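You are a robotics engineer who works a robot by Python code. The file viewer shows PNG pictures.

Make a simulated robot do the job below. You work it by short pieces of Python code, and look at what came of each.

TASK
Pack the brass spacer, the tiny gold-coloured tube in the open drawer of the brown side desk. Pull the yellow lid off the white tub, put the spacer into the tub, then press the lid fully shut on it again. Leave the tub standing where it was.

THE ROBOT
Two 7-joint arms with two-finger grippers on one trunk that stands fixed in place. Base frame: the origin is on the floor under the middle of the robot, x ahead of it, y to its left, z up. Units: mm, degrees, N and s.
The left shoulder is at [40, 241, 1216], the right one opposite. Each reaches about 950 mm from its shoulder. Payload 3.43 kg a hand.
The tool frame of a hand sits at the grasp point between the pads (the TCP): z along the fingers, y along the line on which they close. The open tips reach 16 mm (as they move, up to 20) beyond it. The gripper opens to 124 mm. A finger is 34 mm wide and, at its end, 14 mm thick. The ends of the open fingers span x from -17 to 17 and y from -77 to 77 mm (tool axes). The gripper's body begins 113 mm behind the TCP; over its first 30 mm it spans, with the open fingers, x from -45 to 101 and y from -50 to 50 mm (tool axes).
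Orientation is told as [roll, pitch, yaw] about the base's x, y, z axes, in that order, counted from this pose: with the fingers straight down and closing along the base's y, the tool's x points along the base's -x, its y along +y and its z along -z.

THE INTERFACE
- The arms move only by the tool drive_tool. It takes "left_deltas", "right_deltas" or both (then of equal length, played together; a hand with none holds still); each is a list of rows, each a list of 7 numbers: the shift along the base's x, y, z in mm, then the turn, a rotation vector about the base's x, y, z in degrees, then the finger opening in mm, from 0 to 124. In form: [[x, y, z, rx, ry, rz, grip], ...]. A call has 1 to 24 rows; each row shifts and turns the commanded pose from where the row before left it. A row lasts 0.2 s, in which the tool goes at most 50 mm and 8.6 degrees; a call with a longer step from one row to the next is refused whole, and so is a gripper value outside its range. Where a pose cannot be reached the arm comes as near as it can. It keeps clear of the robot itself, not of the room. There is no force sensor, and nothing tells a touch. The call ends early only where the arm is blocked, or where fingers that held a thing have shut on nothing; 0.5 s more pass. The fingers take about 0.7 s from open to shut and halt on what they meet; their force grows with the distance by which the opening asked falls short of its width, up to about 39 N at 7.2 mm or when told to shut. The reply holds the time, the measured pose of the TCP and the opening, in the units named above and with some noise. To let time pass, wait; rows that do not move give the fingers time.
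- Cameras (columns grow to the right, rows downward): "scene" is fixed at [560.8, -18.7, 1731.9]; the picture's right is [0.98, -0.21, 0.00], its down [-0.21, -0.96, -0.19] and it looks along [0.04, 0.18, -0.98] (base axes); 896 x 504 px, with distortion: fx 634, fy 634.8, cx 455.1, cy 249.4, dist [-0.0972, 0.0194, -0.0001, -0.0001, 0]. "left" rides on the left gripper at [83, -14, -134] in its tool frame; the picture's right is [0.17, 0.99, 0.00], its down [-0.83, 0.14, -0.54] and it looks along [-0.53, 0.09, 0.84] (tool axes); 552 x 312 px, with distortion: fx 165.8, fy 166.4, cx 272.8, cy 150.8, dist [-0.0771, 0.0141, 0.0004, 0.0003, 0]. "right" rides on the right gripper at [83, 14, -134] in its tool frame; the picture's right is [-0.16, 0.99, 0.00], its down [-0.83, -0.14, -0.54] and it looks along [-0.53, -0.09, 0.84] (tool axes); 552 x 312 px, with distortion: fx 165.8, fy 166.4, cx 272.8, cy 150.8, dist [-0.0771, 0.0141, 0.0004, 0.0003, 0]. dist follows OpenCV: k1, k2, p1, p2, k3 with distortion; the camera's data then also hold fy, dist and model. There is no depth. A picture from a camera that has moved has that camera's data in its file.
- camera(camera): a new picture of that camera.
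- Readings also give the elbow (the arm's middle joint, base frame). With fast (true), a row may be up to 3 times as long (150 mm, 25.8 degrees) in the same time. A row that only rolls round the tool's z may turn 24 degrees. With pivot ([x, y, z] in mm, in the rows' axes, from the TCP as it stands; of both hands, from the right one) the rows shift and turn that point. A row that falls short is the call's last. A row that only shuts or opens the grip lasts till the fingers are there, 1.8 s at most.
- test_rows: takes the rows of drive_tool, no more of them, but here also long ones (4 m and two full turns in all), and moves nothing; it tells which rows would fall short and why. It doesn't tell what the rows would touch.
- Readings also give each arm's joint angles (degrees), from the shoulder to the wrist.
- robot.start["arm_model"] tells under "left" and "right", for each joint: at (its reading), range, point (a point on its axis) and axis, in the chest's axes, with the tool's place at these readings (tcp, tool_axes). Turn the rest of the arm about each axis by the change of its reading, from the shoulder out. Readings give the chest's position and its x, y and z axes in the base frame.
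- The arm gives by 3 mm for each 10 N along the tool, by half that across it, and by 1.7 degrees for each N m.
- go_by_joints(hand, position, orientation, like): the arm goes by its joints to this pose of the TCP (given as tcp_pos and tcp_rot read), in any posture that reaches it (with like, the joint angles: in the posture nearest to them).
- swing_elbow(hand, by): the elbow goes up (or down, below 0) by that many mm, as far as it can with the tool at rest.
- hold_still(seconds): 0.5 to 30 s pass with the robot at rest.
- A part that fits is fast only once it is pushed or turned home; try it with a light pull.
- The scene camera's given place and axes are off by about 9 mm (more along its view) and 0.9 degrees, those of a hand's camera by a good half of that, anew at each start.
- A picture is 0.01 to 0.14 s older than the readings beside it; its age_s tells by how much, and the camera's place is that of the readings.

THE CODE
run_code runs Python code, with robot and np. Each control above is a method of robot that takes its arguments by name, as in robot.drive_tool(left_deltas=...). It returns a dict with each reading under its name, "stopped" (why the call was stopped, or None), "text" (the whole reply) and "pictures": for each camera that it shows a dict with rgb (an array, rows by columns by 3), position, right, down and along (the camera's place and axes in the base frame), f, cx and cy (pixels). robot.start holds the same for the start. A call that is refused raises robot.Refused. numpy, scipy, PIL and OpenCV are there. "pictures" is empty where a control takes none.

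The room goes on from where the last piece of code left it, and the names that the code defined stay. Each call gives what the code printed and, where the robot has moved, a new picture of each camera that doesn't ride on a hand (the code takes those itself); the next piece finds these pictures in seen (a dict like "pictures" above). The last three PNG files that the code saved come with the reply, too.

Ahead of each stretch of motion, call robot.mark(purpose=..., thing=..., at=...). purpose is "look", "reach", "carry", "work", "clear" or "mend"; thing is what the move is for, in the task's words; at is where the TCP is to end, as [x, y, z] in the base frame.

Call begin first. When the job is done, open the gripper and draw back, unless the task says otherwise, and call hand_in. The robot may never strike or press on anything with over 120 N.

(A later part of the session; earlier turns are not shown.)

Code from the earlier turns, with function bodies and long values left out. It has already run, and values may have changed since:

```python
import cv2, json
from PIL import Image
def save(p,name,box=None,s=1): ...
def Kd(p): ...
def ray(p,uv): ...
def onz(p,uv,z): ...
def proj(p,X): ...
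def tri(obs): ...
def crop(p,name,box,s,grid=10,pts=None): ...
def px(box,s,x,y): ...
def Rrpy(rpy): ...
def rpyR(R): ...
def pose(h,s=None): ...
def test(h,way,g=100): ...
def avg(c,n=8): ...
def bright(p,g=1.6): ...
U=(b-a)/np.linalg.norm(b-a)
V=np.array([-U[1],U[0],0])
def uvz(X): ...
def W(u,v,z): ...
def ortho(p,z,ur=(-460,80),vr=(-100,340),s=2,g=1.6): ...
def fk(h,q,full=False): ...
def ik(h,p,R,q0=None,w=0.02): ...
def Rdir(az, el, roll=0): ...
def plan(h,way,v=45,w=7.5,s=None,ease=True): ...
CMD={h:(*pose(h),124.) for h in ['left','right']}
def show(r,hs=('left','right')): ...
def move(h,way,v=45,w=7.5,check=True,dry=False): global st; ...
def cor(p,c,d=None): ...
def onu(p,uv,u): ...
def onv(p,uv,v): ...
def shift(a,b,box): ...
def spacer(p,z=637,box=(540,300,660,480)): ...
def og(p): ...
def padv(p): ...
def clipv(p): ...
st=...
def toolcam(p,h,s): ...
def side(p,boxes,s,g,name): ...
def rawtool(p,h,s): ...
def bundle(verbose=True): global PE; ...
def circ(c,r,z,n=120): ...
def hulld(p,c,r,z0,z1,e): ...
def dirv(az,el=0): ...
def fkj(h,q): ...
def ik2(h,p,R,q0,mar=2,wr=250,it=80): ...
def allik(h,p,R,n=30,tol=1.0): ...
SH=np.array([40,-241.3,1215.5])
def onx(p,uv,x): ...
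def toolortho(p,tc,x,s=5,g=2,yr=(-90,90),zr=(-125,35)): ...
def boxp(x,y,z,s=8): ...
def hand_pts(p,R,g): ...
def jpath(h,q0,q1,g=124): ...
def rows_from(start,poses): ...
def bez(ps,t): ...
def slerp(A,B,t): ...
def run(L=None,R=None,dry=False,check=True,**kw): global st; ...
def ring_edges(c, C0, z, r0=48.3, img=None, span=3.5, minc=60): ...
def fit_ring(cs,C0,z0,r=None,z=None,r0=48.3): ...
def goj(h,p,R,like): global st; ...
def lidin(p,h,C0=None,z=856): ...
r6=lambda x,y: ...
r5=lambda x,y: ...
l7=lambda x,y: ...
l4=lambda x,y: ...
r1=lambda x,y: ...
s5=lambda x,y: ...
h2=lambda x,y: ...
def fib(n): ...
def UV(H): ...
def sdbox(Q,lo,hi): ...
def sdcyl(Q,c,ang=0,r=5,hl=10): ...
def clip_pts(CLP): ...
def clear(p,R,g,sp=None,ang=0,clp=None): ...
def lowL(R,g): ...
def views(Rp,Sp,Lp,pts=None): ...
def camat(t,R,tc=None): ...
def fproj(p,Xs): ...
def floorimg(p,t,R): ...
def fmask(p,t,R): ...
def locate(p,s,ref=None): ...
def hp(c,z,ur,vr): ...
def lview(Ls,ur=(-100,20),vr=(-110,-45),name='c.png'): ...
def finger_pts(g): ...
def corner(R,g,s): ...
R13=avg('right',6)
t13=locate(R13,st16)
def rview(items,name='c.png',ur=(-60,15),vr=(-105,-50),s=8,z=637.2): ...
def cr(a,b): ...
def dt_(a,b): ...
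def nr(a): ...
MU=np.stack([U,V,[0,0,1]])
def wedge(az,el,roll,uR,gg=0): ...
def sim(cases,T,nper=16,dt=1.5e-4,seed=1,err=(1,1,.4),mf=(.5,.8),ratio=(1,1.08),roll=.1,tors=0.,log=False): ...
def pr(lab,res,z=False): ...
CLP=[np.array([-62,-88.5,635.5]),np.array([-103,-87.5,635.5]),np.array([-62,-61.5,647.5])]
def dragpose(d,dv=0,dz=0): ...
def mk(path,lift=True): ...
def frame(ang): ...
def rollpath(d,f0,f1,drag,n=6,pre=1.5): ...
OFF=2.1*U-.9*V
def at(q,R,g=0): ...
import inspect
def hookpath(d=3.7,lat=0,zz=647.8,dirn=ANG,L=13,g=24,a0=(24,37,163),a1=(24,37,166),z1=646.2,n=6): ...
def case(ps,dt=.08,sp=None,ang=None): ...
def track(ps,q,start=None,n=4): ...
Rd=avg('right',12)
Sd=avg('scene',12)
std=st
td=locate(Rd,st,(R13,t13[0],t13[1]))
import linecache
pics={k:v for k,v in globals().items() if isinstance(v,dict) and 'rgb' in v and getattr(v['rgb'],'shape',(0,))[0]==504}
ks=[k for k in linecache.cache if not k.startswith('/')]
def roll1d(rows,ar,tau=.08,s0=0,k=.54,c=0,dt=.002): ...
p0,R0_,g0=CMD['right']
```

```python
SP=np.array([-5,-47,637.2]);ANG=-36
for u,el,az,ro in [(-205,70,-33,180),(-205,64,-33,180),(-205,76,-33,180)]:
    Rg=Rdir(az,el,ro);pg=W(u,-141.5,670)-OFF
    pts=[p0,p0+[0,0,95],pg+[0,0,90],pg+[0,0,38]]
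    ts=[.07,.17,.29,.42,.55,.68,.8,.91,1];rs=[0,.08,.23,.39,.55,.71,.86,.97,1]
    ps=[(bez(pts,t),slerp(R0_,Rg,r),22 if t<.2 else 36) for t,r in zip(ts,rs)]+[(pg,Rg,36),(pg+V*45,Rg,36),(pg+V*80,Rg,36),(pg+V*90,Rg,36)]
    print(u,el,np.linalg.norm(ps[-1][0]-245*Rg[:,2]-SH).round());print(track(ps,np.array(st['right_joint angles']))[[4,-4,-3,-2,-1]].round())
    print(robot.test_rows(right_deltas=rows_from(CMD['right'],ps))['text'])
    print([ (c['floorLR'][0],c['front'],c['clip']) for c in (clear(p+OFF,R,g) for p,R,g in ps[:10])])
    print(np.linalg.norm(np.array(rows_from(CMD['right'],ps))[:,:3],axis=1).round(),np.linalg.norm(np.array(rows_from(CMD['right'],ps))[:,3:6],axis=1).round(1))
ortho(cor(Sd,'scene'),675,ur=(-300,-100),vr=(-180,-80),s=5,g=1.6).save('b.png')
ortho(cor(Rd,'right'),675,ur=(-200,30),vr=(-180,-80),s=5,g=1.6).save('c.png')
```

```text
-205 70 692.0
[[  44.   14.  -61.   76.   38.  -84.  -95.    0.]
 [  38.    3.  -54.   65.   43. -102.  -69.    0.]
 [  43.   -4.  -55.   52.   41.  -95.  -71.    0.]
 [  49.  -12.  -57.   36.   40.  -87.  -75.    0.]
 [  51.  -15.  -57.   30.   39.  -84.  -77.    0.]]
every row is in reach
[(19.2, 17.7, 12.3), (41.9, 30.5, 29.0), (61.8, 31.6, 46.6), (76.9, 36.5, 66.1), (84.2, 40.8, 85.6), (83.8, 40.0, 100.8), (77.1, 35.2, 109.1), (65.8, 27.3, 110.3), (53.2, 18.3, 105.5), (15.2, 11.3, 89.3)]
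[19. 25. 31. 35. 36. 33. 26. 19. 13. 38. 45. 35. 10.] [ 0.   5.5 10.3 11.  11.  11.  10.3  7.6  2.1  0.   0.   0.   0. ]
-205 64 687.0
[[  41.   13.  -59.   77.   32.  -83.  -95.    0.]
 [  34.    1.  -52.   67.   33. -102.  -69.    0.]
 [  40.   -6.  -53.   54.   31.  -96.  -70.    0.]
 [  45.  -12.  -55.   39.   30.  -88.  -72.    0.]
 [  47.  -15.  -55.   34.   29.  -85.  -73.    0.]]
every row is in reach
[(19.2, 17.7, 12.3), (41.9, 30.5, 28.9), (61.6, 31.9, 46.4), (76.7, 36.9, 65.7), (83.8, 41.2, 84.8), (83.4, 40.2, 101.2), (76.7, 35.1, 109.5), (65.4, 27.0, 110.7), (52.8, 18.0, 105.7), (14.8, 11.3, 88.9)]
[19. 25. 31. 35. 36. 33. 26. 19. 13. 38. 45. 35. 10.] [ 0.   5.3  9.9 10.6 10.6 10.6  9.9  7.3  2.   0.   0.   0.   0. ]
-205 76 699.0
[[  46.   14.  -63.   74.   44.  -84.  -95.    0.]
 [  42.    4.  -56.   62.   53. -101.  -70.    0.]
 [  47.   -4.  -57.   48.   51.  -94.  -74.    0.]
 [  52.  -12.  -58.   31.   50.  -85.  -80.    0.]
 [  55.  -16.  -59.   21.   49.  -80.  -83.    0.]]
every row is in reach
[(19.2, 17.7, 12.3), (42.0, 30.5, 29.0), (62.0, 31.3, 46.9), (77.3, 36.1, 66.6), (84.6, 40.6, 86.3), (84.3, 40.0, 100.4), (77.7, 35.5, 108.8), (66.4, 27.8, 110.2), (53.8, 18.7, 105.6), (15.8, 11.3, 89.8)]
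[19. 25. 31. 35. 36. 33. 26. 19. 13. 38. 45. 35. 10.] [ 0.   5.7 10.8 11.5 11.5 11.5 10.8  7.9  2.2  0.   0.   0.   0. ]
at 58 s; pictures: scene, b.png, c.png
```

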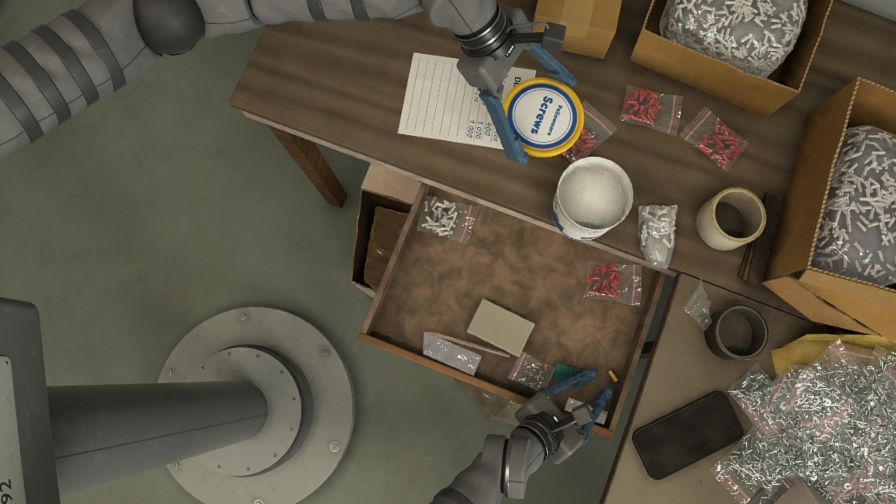

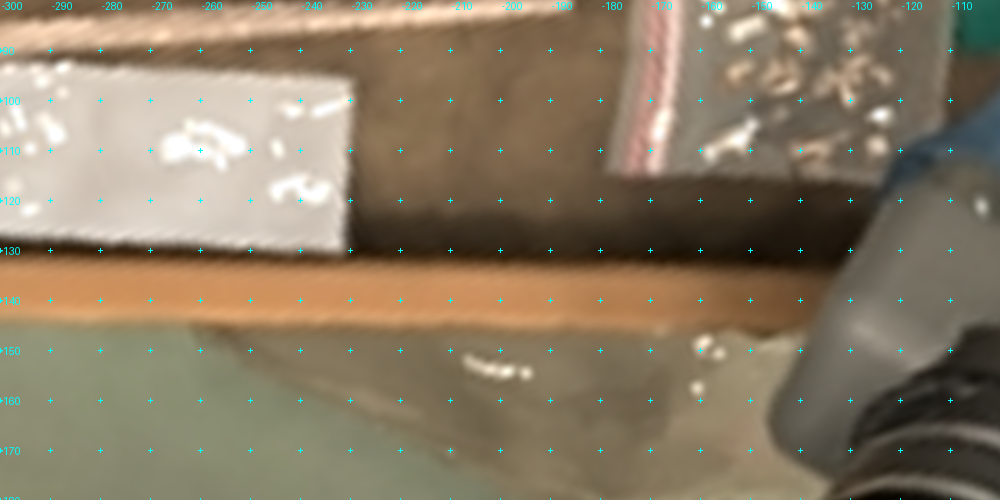

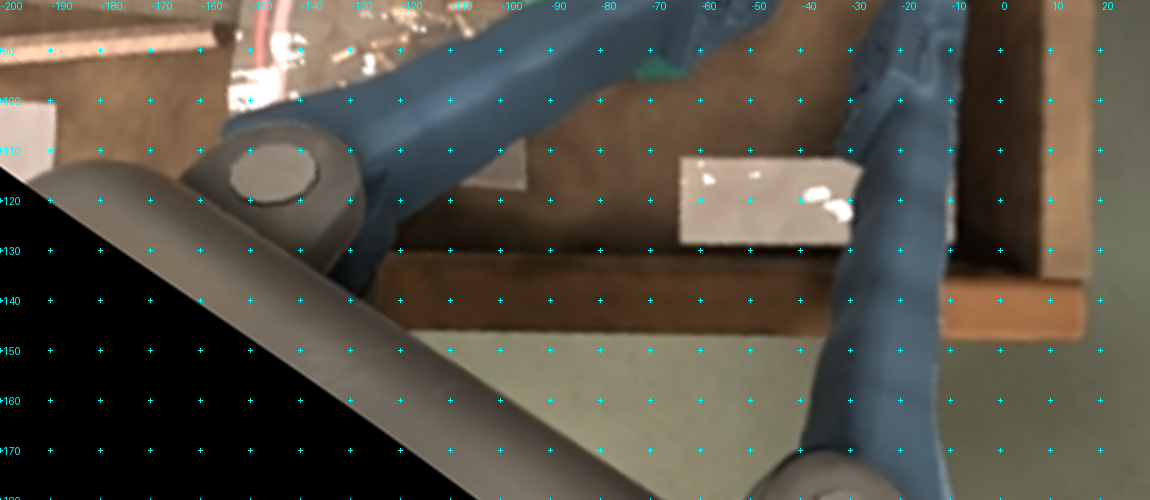

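```python
VS=V+.016*U;VS/=np.linalg.norm(VS)
Rg=Rdir(-33.9,66,180);pg=W(-205,-138.3,670)-OFF
pts=[p0,p0+[0,0,85],pg+[0,0,85],pg+[0,0,20]]
ts=[.07,.15,.24,.34,.44,.54,.64,.74,.86,1];rs=[0,.09,.21,.33,.45,.57,.69,.81,.93,1]
ps=[(bez(pts,t),slerp(R0_,Rg,r),22 if t<.2 else 36) for t,r in zip(ts,rs)]+[(pg+[0,0,6],Rg,36),(pg,Rg,36)]
print([ (c['floorLR'][0],c['front'],c['clip']) for c in (clear(p+OFF,R,g) for p,R,g in ps)])
rr=np.array(rows_from(CMD['right'],ps));print(np.linalg.norm(rr[:,:3],axis=1).round(),np.linalg.norm(rr[:,3:6],axis=1).round(1))
assert np.linalg.norm(rr[:,3:6],axis=1).max()<8.6 and min(clear(p+OFF,R,g)['front'] for p,R,g in ps)>6
robot.mark(purpose='mend',thing='open drawer of the side desk',at=pg.round(1).tolist())
run(R=ps)
Re=avg('right',10);Se=avg('scene',10);ste=st
save(bright(Re,1.5),'a.png',None,2)
ortho(cor(Re,'right'),675,ur=(-260,30),vr=(-180,-30),s=4,g=1.6).save('c.png')
```

```text
[(17.3, 16.3, 11.1), (34.3, 25.5, 21.8), (48.9, 27.4, 33.2), (62.4, 28.0, 47.9), (71.2, 30.4, 61.3), (75.5, 32.5, 75.7), (75.1, 31.6, 88.1), (70.0, 26.9, 96.4), (57.7, 17.7, 101.0), (34.9, 8.0, 95.2), (20.9, 8.0, 89.7), (14.9, 8.0, 87.8)]
[17. 19. 22. 26. 27. 27. 26. 24. 24. 25. 14.  6.] [0.  6.1 8.1 8.1 8.1 8.1 8.1 8.1 8.1 4.7 0.  0. ]
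stopped: None t 60.5
right [595.4, -52.6, 669.4] uvz [-207.95 -138.07  669.4 ] [0.0, 24.0, 145.8] grip 36.1 q [36.3, 1.2, -53.3, 65.2, 37.0, -101.8, -66.8] elbow [271.4, -226.0, 931.8] err [-1.08 -0.1  -0.6 ]
at 61 s; pictures: scene, a.png, c.png
```

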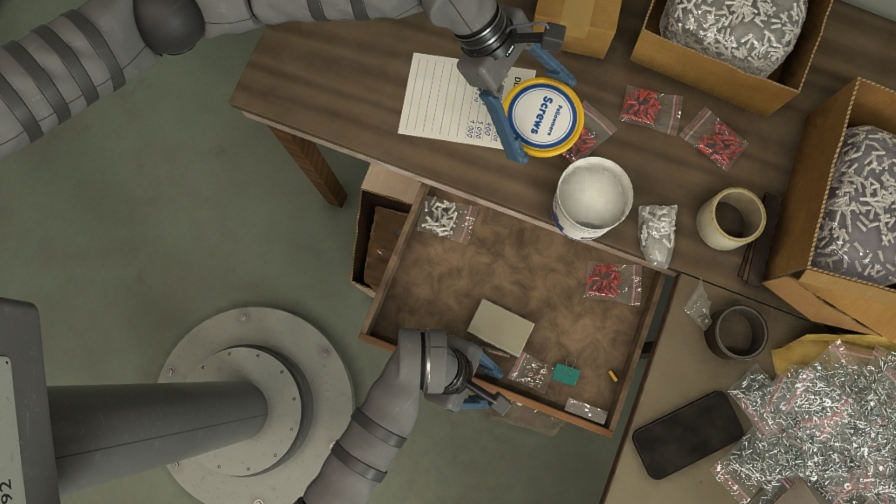

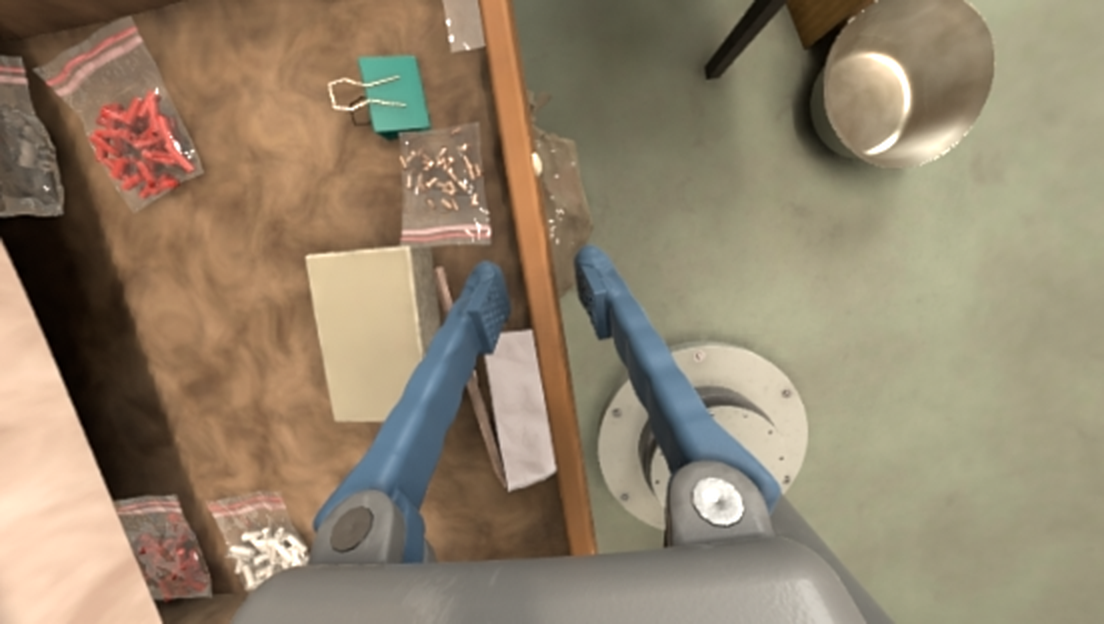

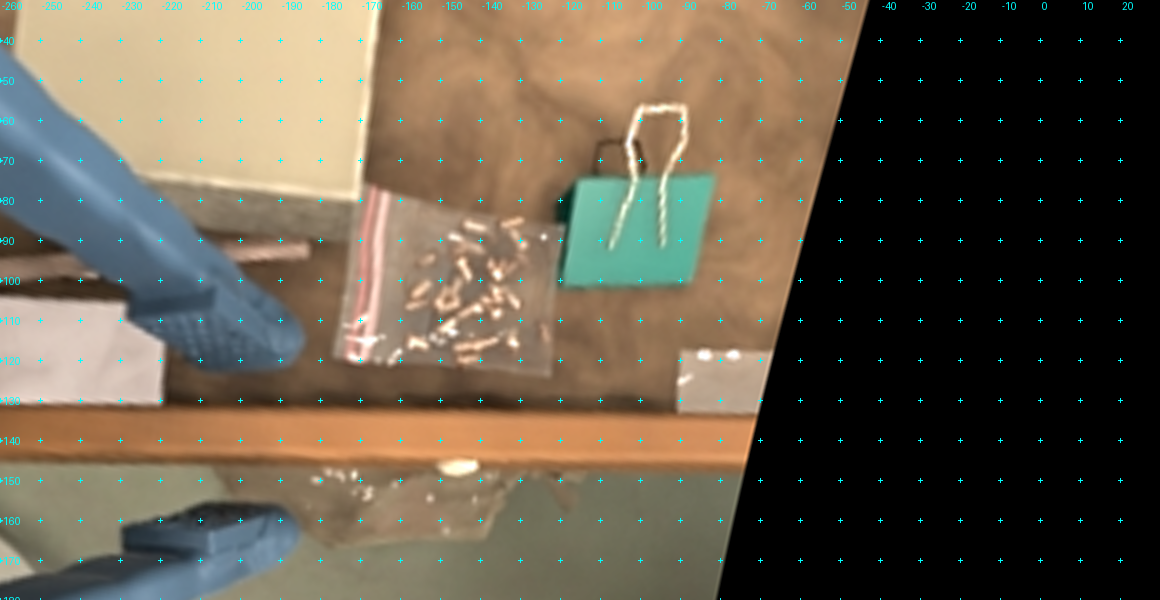

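```python
def spacer2(p,z=637.2,box=(570,290,660,430)):
    f=p.get('rgbf',p['rgb'].astype(float))[box[1]:box[3],box[0]:box[2]]
    y=(f[...,1]-f[...,2])/(f[...,1]+f[...,2]+5);m=(y>0.27)&(f[...,1]>25)&(f[...,0]<1.6*f[...,1])
    n,lab,stt,cen=cv2.connectedComponentsWithStats(m.astype(np.uint8));k=1+np.argmax(stt[1:,4]*(stt[1:,2]<20))
    yy,xx=np.nonzero(lab==k);c=cor(p,'scene');pts=np.array([uvz(onz(c,(x+box[0],y+box[1]),z))[:2] for x,y in zip(xx,yy)])
    w,e=np.linalg.eigh(np.cov(pts.T));return pts.mean(0),np.degrees(np.arctan(e[1,1]/e[0,1])).round(1),np.sqrt(12*w),len(pts)
print(spacer2(Se),padv(Se),clipv(Se))
rin=[38,21,12,8,4,2]
robot.mark(purpose='mend',thing='open drawer of the side desk',at=(pg+VS*85).round(1).tolist())
run(R=[(pg,Rg,0)]+[(pg+VS*d,Rg,0) for d in np.cumsum(rin)])
Sf=avg('scene',10);print(spacer2(Sf),padv(Sf),clipv(Sf))
A=ortho(cor(Se,'scene'),637.2,ur=(-120,30),vr=(-150,-20),s=4,g=2);B=ortho(cor(Sf,'scene'),637.2,ur=(-120,30),vr=(-65,65),s=4,g=2)
Image.fromarray(np.hstack([np.array(A),np.array(B)])).save('b.png')
```

```text
(array([ -5.81, -48.66]), np.float64(-36.6), array([11.92, 22.68]), 77) [-212.57  -38.79  660.  ] [-83.89 -74.44 642.  ]
stopped: None t 62.9
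right [642.7, 18.1, 668.6] uvz [-206.77  -53.01  668.6 ] [0.4, 23.9, 146.1] grip 12.7 q [49.0, -14.8, -56.5, 31.8, 33.7, -84.8, -72.9] elbow [314.0, -123.0, 1000.4] err [-1.19  0.06 -1.4 ]
(array([-16.84,  19.99]), np.float64(-35.1), array([11.66, 19.86]), 76) [-210.02   47.12  660.  ] [-82.52  10.41 642.  ]
at 63 s; pictures: scene, b.png
```

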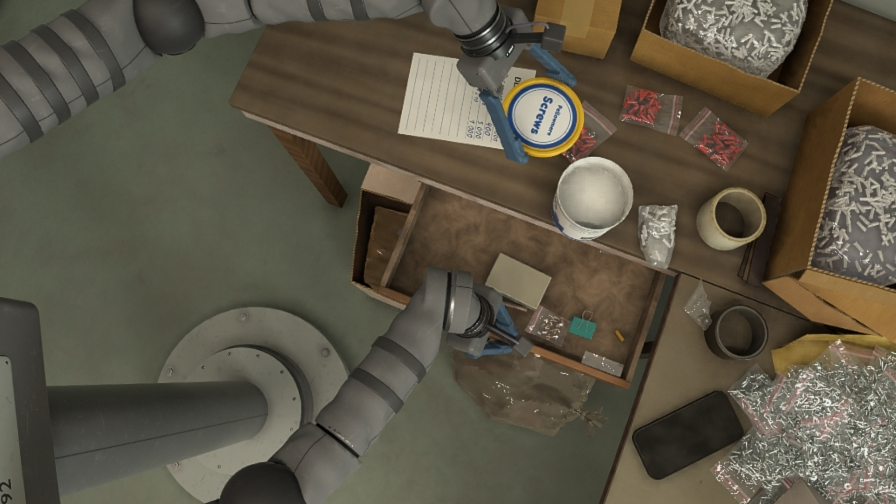

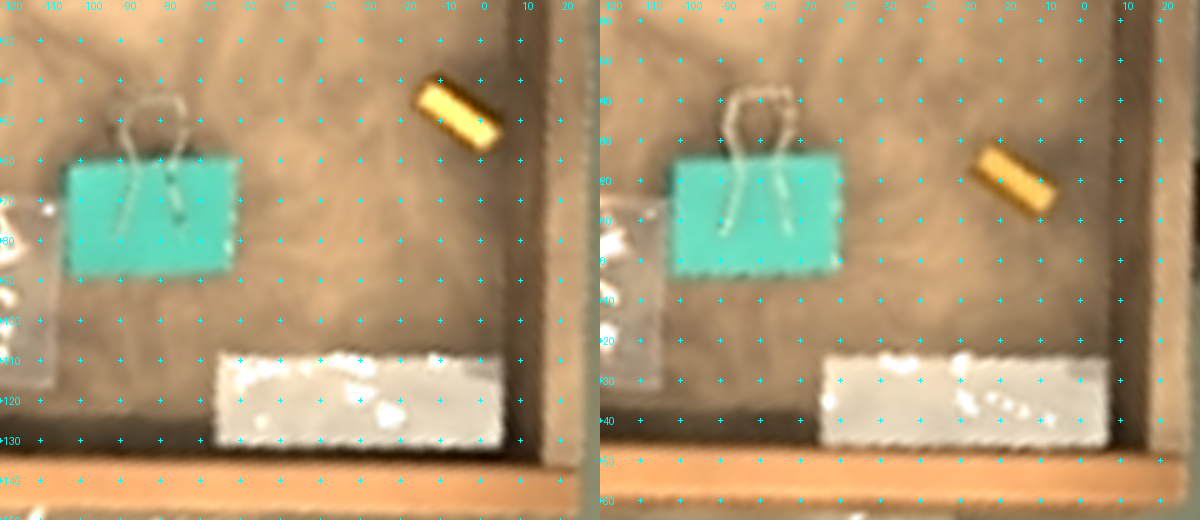

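```python
def roll1v(rows,ar,tau,s0=0,k=.54,c=0,dt=.002,wall=True):
    ar,tau,c=np.broadcast_arrays(np.array(ar,float),np.array(tau,float),np.array(c,float));v1=v2=w=np.zeros(ar.shape);s=w+s0
    for i in range(int((len(rows)*.2+3)/dt)):
        j=int(i*dt/.2);vc=rows[j]/.2 if j<len(rows) else 0
        v1=v1+(vc-v1)*dt/tau;a=(v1-v2)/tau;v2=v2+a*dt
        w=w+(k*a-c*w)*dt;w=np.sign(w)*np.maximum(0,abs(w)-ar*dt);s=s+w*dt
        if wall: w=np.where(s<0,0,w);s=np.maximum(s,0)
    return s
ars=np.arange(20,300,2.);fits=[]
for c in (0,1):
  for tau in (.02,.035,.05,.08,.11):
    r=roll1v(rin,ars,tau,c=c);fits.append((ars[np.argmin(abs(r-20.4))],tau,c))
F=np.array(fits).T;print(F)
print('old pull',(4.5*roll1v([-7,-7],F[0],F[1],k=.667,c=F[2],wall=False)).round(1))
for rows in ([-4,-9,-16,-24,-32],[-3,-8,-12,-16,-21,-25],[-6,-12,-17,-22,-28],[-8,-17,-26,-34],[-5,-12,-25,-43],[-4,-9,-14,-20,-38],[-5,-10,-15,-20,-35],[-10,-20,-27,-28],[-14,-28,-43]):
    print(rows,sum(rows),roll1v(rows,F[0],F[1],s0=20.4,c=F[2]).round())
```

```text
[[110.    98.    86.    64.    46.    42.    48.    48.    52.    54.  ]
 [  0.02   0.04   0.05   0.08   0.11   0.02   0.04   0.05   0.08   0.11]
 [  0.     0.     0.     0.     0.     1.     1.     1.     1.     1.  ]]
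old pull [-0.  -0.  -0.  -0.7 -2.5 -2.5 -0.5 -0.5 -0.8 -1.5]
[-4, -9, -16, -24, -32] -85 [47. 47. 44. 37. 27. 25. 28. 29. 29. 28.]
[-3, -8, -12, -16, -21, -25] -85 [37. 39. 40. 42. 37. 33. 35. 35. 35. 33.]
[-6, -12, -17, -22, -28] -85 [41. 43. 44. 41. 29. 26. 28. 29. 30. 30.]
[-8, -17, -26, -34] -85 [45. 40. 35. 25. 17. 42. 20. 21. 23. 23.]
[-5, -12, -25, -43] -85 [33. 33. 31. 24. 17. 59. 28. 21. 23. 23.]
[-4, -9, -14, -20, -38] -85 [38. 40. 42. 39. 29. 25. 29. 29. 30. 29.]
[-5, -10, -15, -20, -35] -85 [39. 41. 42. 42. 31. 26. 29. 29. 31. 30.]
[-10, -20, -27, -28] -85 [35. 35. 32. 23. 15. 31. 20. 20. 22. 22.]
[-14, -28, -43] -85 [57. 60. 60. 58. 64. 59. 54. 51. 22. 17.]
at 63 s; pictures: none, as the robot has not moved
```

```python
rout=[2.5,7,12,16.3,21,25.7];print(sum(rout),roll1v([-r for r in rout],F[0],F[1],s0=20.4,c=F[2]).round())
robot.mark(purpose='mend',thing='open drawer of the side desk',at=(pg+VS*.5).round(1).tolist())
run(R=[(pg+VS*(85-d),Rg,0) for d in np.cumsum(rout)])
Sg=avg('scene',12);print(spacer2(Sg),padv(Sg),clipv(Sg))
A=ortho(cor(Se,'scene'),637.2,ur=(-120,30),vr=(-150,-20),s=4,g=2);B=ortho(cor(Sg,'scene'),637.2,ur=(-120,30),vr=(-150,-20),s=4,g=2)
Image.fromarray(np.hstack([np.array(A),np.array(B)])).save('b.png')
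```

```text
84.5 [38. 40. 41. 43. 36. 32. 34. 34. 34. 32.]
stopped: None t 64.7
right [596.8, -50.6, 669.4] uvz [-207.87 -135.63  669.4 ] [0.1, 23.9, 146.0] grip 12.7 q [36.2, 0.8, -52.8, 64.8, 36.4, -101.5, -67.4] elbow [272.6, -220.1, 930.8] err [ 0.04  1.49 -0.6 ]
(array([-29.77, -78.69]), np.float64(-36.0), array([11.86, 20.46]), 81) [-212.71  -36.55  660.  ] [-83.78 -71.98 642.  ]
at 65 s; pictures: scene, b.png
```

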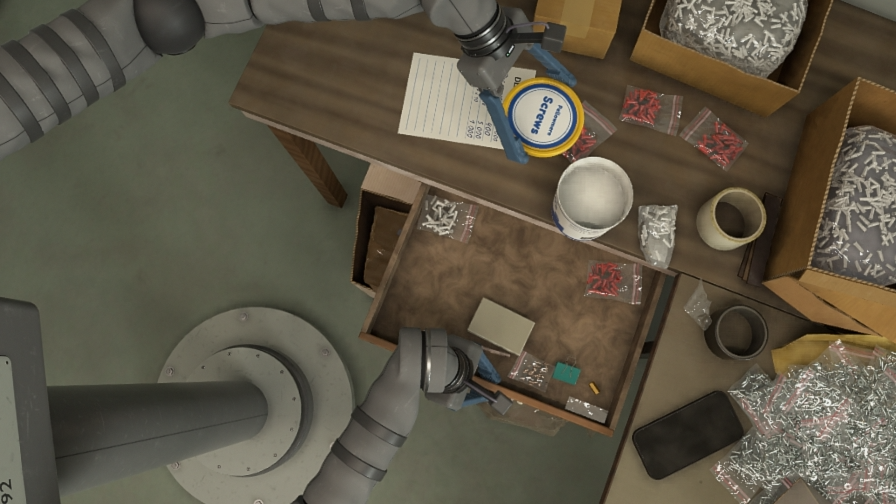

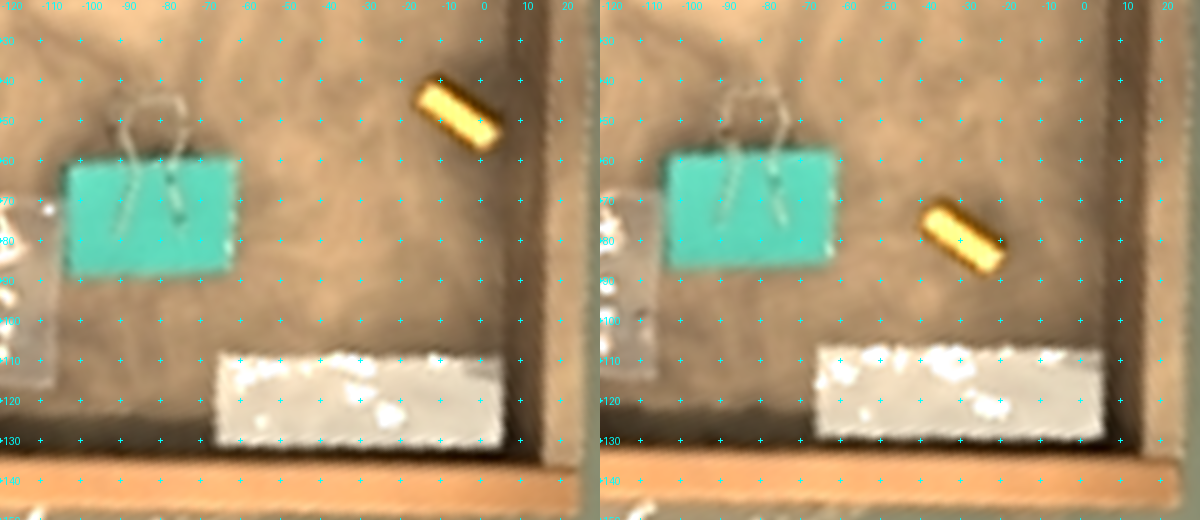

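```python
exec(inspect.getsource(clear).replace("(-430,-148.5,620),(17,-135.3,675)","(-430,-145.5,620),(17,-132.3,675)"))
CLP=[c+[0,2.3,0] for c in CLP]
SP=np.array([-29,-77.6,637.2]);ANG=-36
def mid(q,R,g): return (W(*q)-(corner(R,g,1)+corner(R,g,-1))/2-OFF,R,g)
for az in (15,18,21):
  for el in (42,46,50,54):
    R=Rdir(az,el,180);p,_,g=mid([SP[0],SP[1],639.7],R,30);c=clear(p+OFF,R,g,SP,ANG)
    print(az,el,{k:c[k] for k in ('floorLR','front','side','table','clip','spLR','wrist')},track([(p,R,g)],np.array(std['right_joint angles']),start=(p0,R0_,0),n=8)[0].round())
```

```text
15 42 {'floorLR': [0.5, 0.5], 'front': -1.6, 'side': 3.5, 'table': 41.6, 'clip': 2.3, 'spLR': [5.1, 5.2], 'wrist': 692.3} [  52.    6.  -78.   30.   35.  -19. -135.    0.]
15 46 {'floorLR': [0.5, 0.5], 'front': 0.8, 'side': 2.8, 'table': 38.1, 'clip': 3.0, 'spLR': [5.0, 5.2], 'wrist': 696.0} [  56.    4.  -87.   26.   53.  -20. -143.    0.]
15 50 {'floorLR': [0.5, 0.5], 'front': 3.8, 'side': 2.1, 'table': 34.5, 'clip': 3.6, 'spLR': [5.0, 5.2], 'wrist': 701.4} [  57.   -0.  -89.   17.   74.  -23. -161.    0.]
15 54 {'floorLR': [0.5, 0.5], 'front': 6.7, 'side': 1.6, 'table': 29.5, 'clip': 4.2, 'spLR': [5.0, 5.2], 'wrist': 708.3} [  59.   -3.  -97.   12.   91.  -26. -168.    6.]
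18 42 {'floorLR': [0.5, 0.5], 'front': -1.4, 'side': 3.2, 'table': 39.3, 'clip': 2.4, 'spLR': [5.2, 5.2], 'wrist': 693.3} [  54.    7.  -87.   29.   46.  -15. -141.    0.]
18 46 {'floorLR': [0.5, 0.5], 'front': 0.9, 'side': 2.6, 'table': 35.7, 'clip': 2.8, 'spLR': [5.2, 5.2], 'wrist': 697.0} [  57.    4.  -95.   25.   67.  -17. -154.    0.]
18 50 {'floorLR': [0.5, 0.5], 'front': 4.0, 'side': 2.0, 'table': 31.1, 'clip': 3.4, 'spLR': [5.2, 5.2], 'wrist': 702.2} [  59.    0.  -99.   17.   90.  -21. -170.    1.]
18 54 {'floorLR': [0.5, 0.5], 'front': 7.1, 'side': 1.5, 'table': 26.3, 'clip': 3.9, 'spLR': [5.2, 5.2], 'wrist': 709.1} [  60.   -1.  -96.   16.   90.  -27. -170.    7.]
21 42 {'floorLR': [0.5, 0.5], 'front': -1.2, 'side': 3.0, 'table': 36.1, 'clip': 2.4, 'spLR': [5.3, 5.3], 'wrist': 694.9} [  57.    6. -101.   27.   64.   -9. -150.    0.]
21 46 {'floorLR': [0.5, 0.5], 'front': 1.1, 'side': 2.5, 'table': 31.9, 'clip': 2.8, 'spLR': [5.3, 5.3], 'wrist': 698.4} [  59.    4. -104.   23.   90.  -13. -170.    0.]
21 50 {'floorLR': [0.5, 0.5], 'front': 4.4, 'side': 1.9, 'table': 27.6, 'clip': 3.2, 'spLR': [5.3, 5.3], 'wrist': 703.6} [  60.    3. -101.   22.   90.  -20. -170.    5.]
21 54 {'floorLR': [0.5, 0.5], 'front': 7.5, 'side': 1.4, 'table': 23.2, 'clip': 3.7, 'spLR': [5.3, 5.3], 'wrist': 710.3} [  60.    2.  -97.   20.   90.  -26. -170.   10.]
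at 65 s; pictures: none, as the robot has not moved
```

```python
Rp=Rdir(16.5,46,177.5);pp=mid([SP[0],SP[1],640.2],Rp,28)[0];print(clear(pp+OFF,Rp,28,SP,ANG));y=MU@Rp[:,1];print(np.degrees(np.arctan2(y[1],y[0])))
pa=CMD['right'][0];ph=pp+[0,0,14]
pts=[pa+VS*1.5+[0,0,20],pa+[0,0,80],pp+[0,0,85],ph]
ts=[.14,.26,.36,.46,.56,.66,.76,.85,.93,1];rs=[.03,.15,.275,.4,.525,.65,.775,.9,.98,1]
ps=[(pa,Rg,28),(pts[0],Rg,28)]+[(bez(pts,t),slerp(Rg,Rp,r),28) for t,r in zip(ts,rs)]
cl=[clear(p+OFF,R,g,SP,ANG) for p,R,g in ps];print([(c['floorLR'][0],c['front'],c['side'],c['clip']) for c in cl])
rr=np.array(rows_from(CMD['right'],ps));print(np.linalg.norm(rr[:,:3],axis=1).round(),np.linalg.norm(rr[:,3:6],axis=1).round(1))
t=robot.test_rows(right_deltas=rows_from(CMD['right'],ps+[(pp,Rp,28)]))['text'];print(t,track(ps+[(pp,Rp,28)],np.array(st['right_joint angles']))[-1].round())
assert 'every row is in reach' in t and np.linalg.norm(rr[:,3:6],axis=1).max()<8.6 and min(c['side'] for c in cl)>2
robot.mark(purpose='reach',thing='brass spacer',at=ph.round(1).tolist())
run(R=ps)
Rh=avg('right',12);Sh=avg('scene',12);Lh=avg('left',12);sth=st
views(Rh,Sh,Lh)
th=locate(Rh,st,(R13,t13[0],t13[1]));print(uvz(th[0]),uvz(CMD['right'][0]+OFF),th[2],th[3]);print(padv(Sh))
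rview([(Rh,th)],ur=(-65,15),vr=(-110,-45),s=12,z=636)
```

```text
{'floorLR': [0.4, 1.7], 'front': 2.8, 'side': 3.7, 'table': 36.5, 'clip': 3.2, 'spLR': [4.2, 4.2], 'atL': [-11.1, 8.9, 3.1], 'atR': [11.1, -8.9, 3.9], 'wrist': 696.2}
-38.71639628729415
[(15.4, 6.5, 190.4, 89.9), (35.4, 5.0, 190.5, 96.8), (56.6, 15.7, 183.4, 100.8), (68.5, 25.1, 163.6, 95.1), (73.9, 30.1, 141.6, 86.6), (75.3, 31.4, 116.7, 75.3), (72.6, 30.3, 90.9, 62.9), (65.9, 28.7, 65.6, 52.1), (55.3, 28.0, 42.0, 40.0), (42.4, 26.4, 22.6, 28.6), (28.4, 20.0, 8.2, 18.3), (14.4, 11.7, 3.7, 11.1)]
[ 0. 20. 23. 24. 24. 27. 28. 27. 25. 20. 16. 14.] [0.  0.  1.7 6.7 7.  7.  7.  7.  7.  7.  4.5 1.1]
every row is in reach [  53.    4.  -73.   26.   51.  -22. -158.    0.]
stopped: None t 69.0
right [774.7, -95.6, 670.2] uvz [-34.14 -76.52 670.2 ] [2.4, 44.0, -160.1] grip 28.4 q [52.3, 7.0, -71.9, 33.2, 46.1, -26.9, -150.3] elbow [337.7, -259.3, 1001.8] err [-0.94  1.8   0.11]
[-30.71 -80.7  668.92] [-30.28 -78.42 670.09] [ 0.61 -5.38 -1.28 -0.03 -0.13 -0.2 ] [0.14 0.08 0.24 0.06 0.07 0.04]
[-215.29  -37.63  660.  ]
at 69 s; pictures: scene, a.png, b.png, c.png
```

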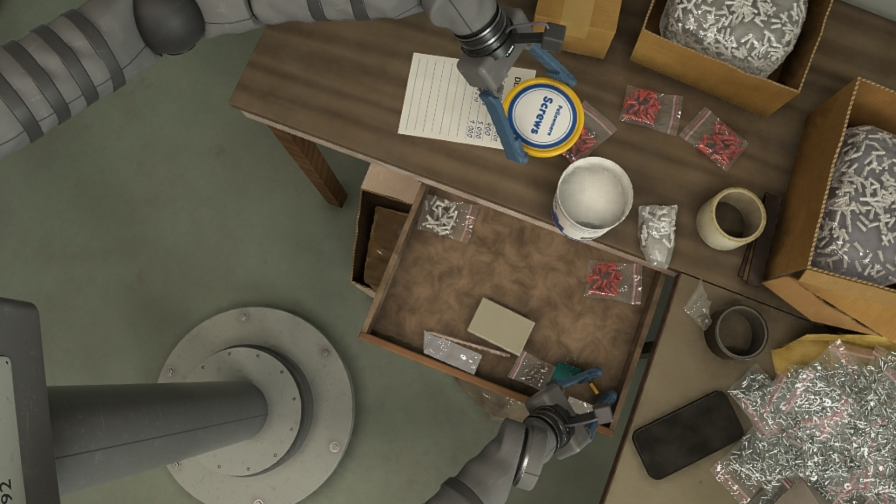

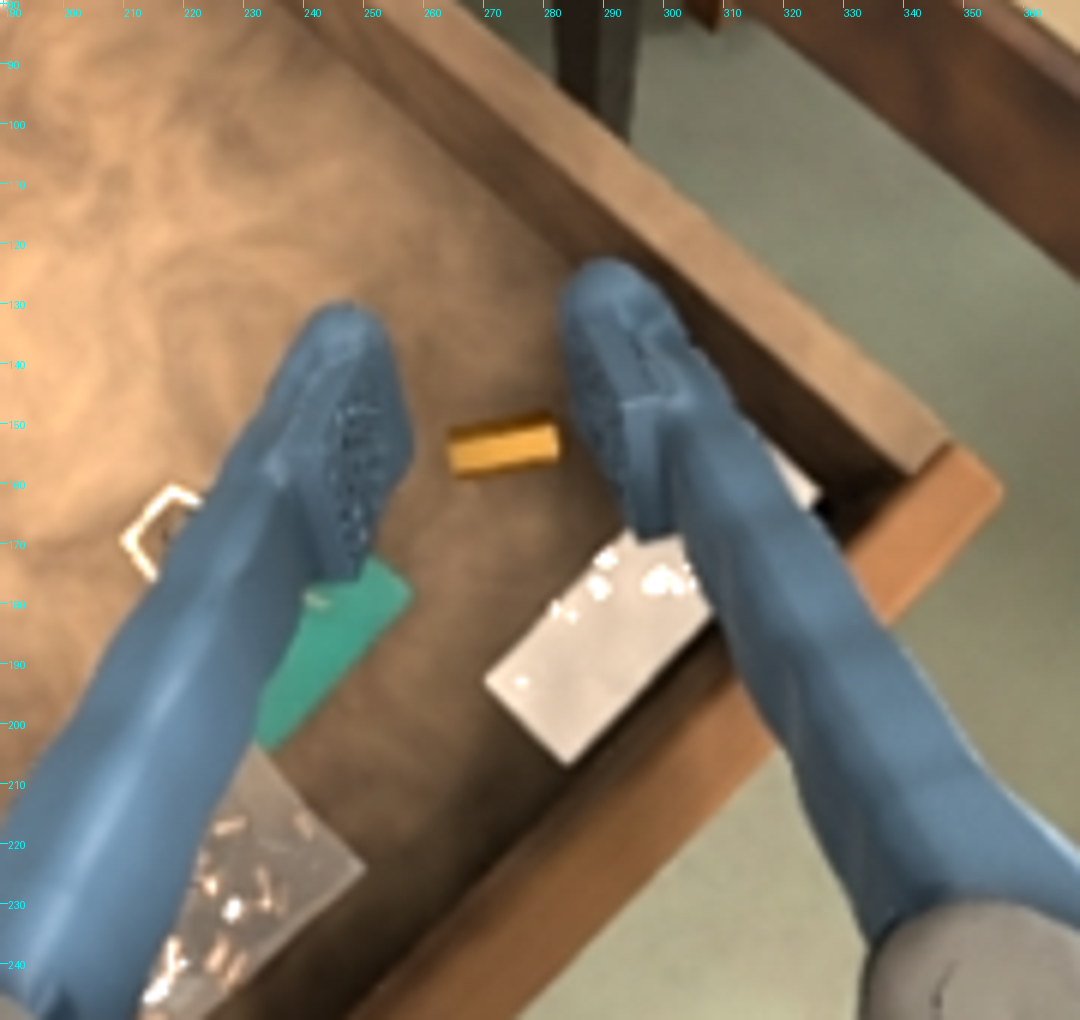

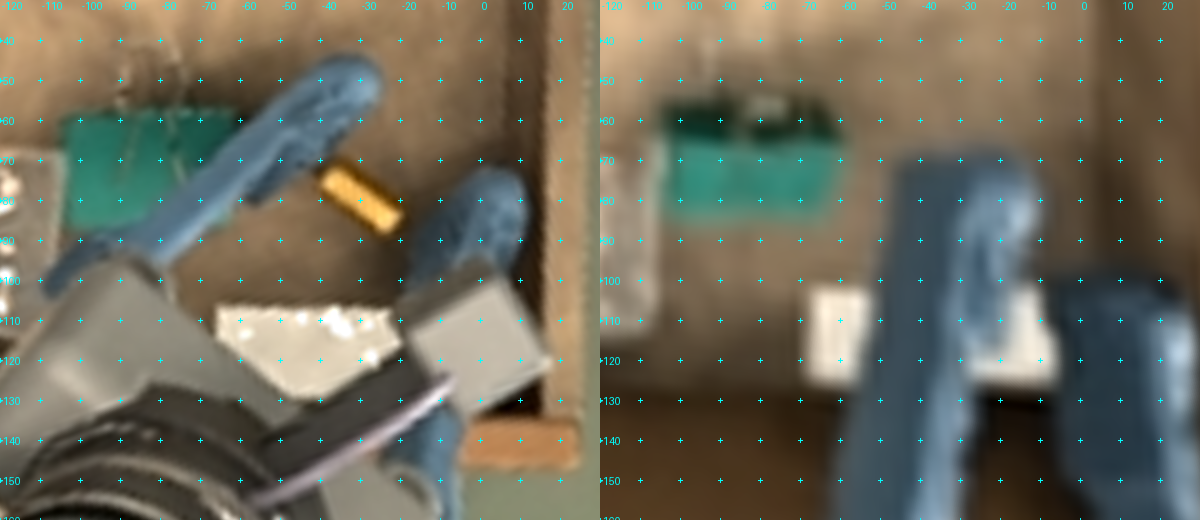

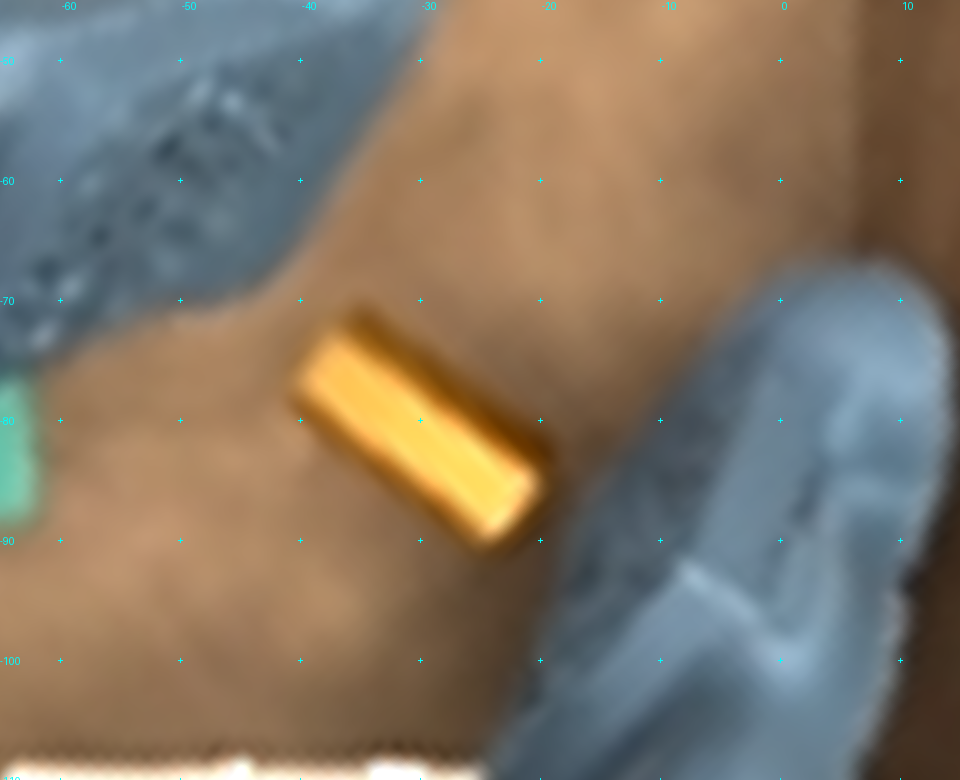

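```python
pq=pp+[0,0,-.5]-.2*U-.2*V
robot.mark(purpose='reach',thing='brass spacer',at=pq.round(1).tolist())
run(R=[(pq+[0,0,7],Rp,28),(pq+[0,0,2],Rp,28),(pq,Rp,28)])
Ri=avg('right',10);Si=avg('scene',8);sti=st
ti=locate(Ri,st,(R13,t13[0],t13[1]));print(uvz(ti[0]+corner(ti[1],28,1)),uvz(ti[0]+corner(ti[1],28,-1)))
crop(bright(Ri,2.0),'a.png',(220,100,330,200),9,10)
rview([(Rh,th),(Ri,ti)],ur=(-65,15),vr=(-110,-45),s=9,z=636)
```

```text
stopped: None t 70.1
right [775.2, -98.0, 656.2] uvz [-32.42 -78.26 656.2 ] [2.4, 44.0, -160.1] grip 28.4 q [52.5, 3.6, -72.8, 25.5, 50.7, -22.3, -157.4] elbow [335.1, -237.0, 1000.2] err [-0.16 -0.54  0.61]
[-13.22 -93.52 638.57] [-46.19 -66.8  637.23]
at 70 s; pictures: scene, a.png, c.png
```

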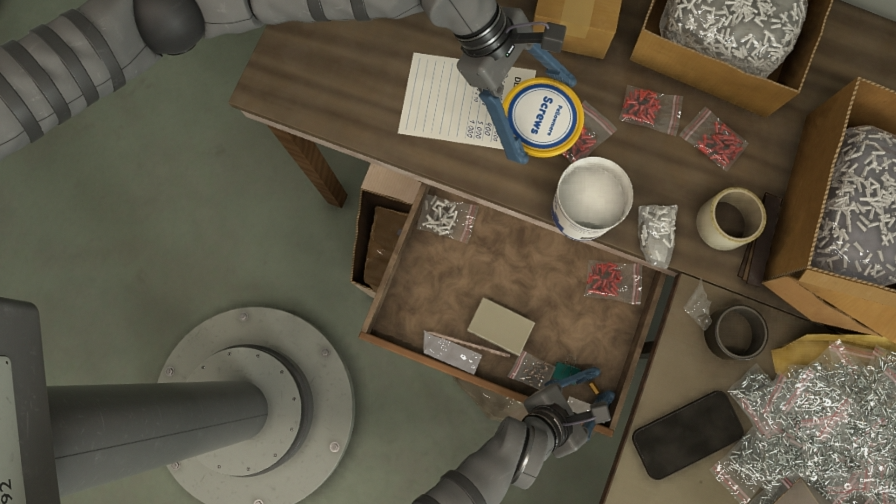

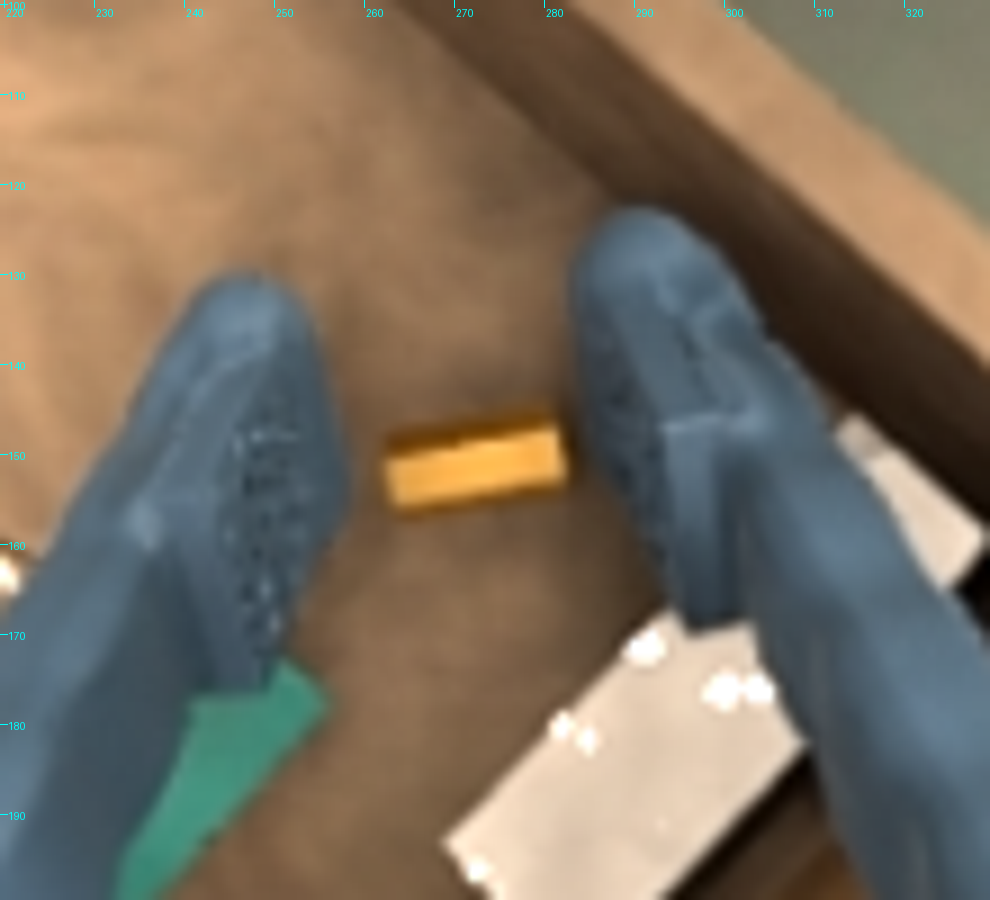

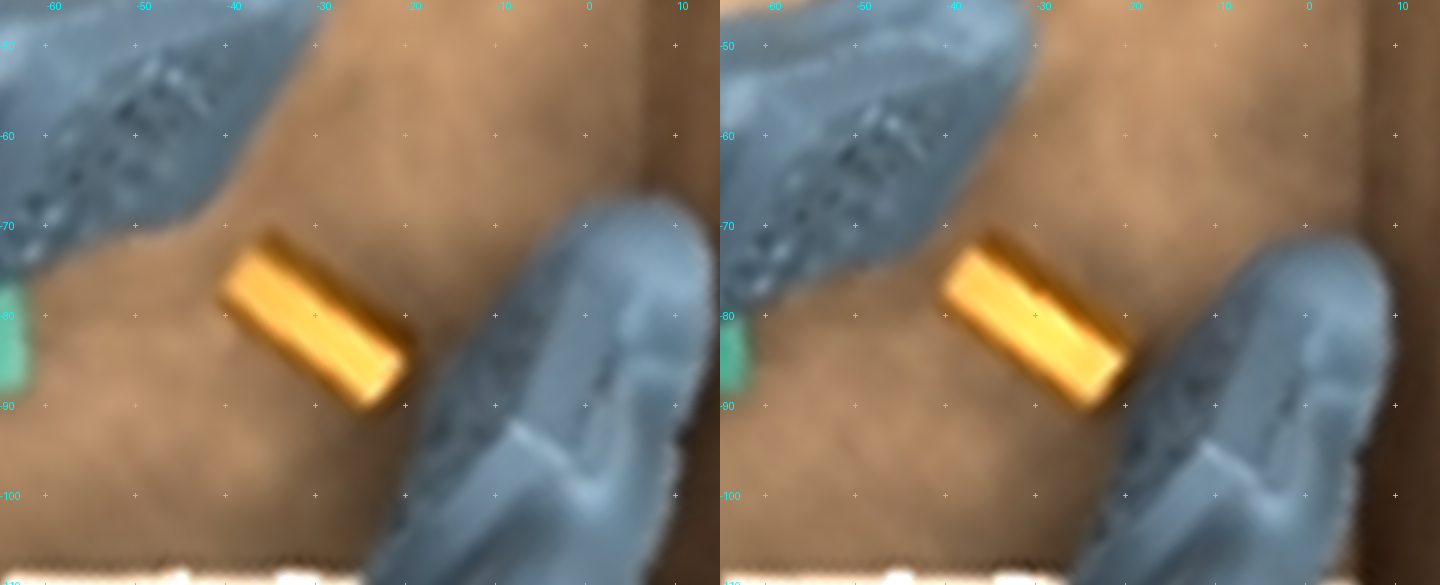

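```python
run(R=[(pq,Rp,15.5)])
Rj=avg('right',10);stj=st
crop(bright(Rj,2.0),'a.png',(220,100,330,200),9,10)
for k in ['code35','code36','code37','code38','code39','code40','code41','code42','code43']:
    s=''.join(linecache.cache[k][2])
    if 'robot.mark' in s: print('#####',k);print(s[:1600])
```

```text
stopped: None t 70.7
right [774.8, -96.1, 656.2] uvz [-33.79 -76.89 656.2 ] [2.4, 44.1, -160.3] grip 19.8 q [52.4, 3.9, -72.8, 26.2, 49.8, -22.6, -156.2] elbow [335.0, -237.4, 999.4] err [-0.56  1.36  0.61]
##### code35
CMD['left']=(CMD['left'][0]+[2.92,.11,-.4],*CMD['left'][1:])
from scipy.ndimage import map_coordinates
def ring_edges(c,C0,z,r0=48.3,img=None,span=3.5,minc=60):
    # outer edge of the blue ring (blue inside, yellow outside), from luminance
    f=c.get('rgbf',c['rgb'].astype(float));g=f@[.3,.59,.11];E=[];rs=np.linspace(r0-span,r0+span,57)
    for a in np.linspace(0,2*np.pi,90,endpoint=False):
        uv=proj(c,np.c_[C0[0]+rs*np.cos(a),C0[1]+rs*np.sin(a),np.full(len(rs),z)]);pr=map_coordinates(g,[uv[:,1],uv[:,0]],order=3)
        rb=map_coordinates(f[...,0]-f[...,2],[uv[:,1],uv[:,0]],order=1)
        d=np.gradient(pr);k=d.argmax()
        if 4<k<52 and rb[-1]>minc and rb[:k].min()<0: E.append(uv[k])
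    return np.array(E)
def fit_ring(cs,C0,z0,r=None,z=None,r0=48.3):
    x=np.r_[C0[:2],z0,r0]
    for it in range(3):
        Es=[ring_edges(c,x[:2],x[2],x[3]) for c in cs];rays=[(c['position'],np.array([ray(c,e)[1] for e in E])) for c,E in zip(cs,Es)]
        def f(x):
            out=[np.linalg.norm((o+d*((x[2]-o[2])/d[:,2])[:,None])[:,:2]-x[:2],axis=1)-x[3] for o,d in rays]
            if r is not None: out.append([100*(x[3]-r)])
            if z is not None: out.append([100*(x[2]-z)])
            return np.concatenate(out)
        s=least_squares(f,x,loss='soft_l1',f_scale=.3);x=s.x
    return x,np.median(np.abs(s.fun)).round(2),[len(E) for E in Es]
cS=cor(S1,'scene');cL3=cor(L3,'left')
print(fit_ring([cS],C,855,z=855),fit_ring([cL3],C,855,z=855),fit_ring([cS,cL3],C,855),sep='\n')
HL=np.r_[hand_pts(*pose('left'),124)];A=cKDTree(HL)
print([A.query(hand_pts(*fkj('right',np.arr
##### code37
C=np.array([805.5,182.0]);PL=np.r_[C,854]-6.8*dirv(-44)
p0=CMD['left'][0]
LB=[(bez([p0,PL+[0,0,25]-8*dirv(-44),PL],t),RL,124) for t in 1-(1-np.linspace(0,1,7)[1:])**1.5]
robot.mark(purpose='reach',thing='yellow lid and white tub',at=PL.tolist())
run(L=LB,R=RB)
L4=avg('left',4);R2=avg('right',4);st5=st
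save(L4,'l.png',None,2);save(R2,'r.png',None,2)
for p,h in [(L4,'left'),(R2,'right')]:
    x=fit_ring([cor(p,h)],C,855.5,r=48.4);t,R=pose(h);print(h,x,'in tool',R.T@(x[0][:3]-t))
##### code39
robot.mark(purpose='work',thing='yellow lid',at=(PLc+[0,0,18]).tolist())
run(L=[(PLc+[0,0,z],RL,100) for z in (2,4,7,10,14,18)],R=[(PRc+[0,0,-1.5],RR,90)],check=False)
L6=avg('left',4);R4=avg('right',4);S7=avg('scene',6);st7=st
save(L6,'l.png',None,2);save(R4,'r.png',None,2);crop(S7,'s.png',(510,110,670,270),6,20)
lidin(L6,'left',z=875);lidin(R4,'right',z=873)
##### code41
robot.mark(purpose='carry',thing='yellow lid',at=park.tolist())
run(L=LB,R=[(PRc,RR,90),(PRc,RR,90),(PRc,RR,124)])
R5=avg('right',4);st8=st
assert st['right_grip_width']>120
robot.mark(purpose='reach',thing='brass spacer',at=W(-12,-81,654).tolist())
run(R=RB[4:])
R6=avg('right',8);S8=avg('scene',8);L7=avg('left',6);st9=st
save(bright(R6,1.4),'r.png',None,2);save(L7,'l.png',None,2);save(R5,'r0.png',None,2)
at 71 s; pictures: scene, a.png
```

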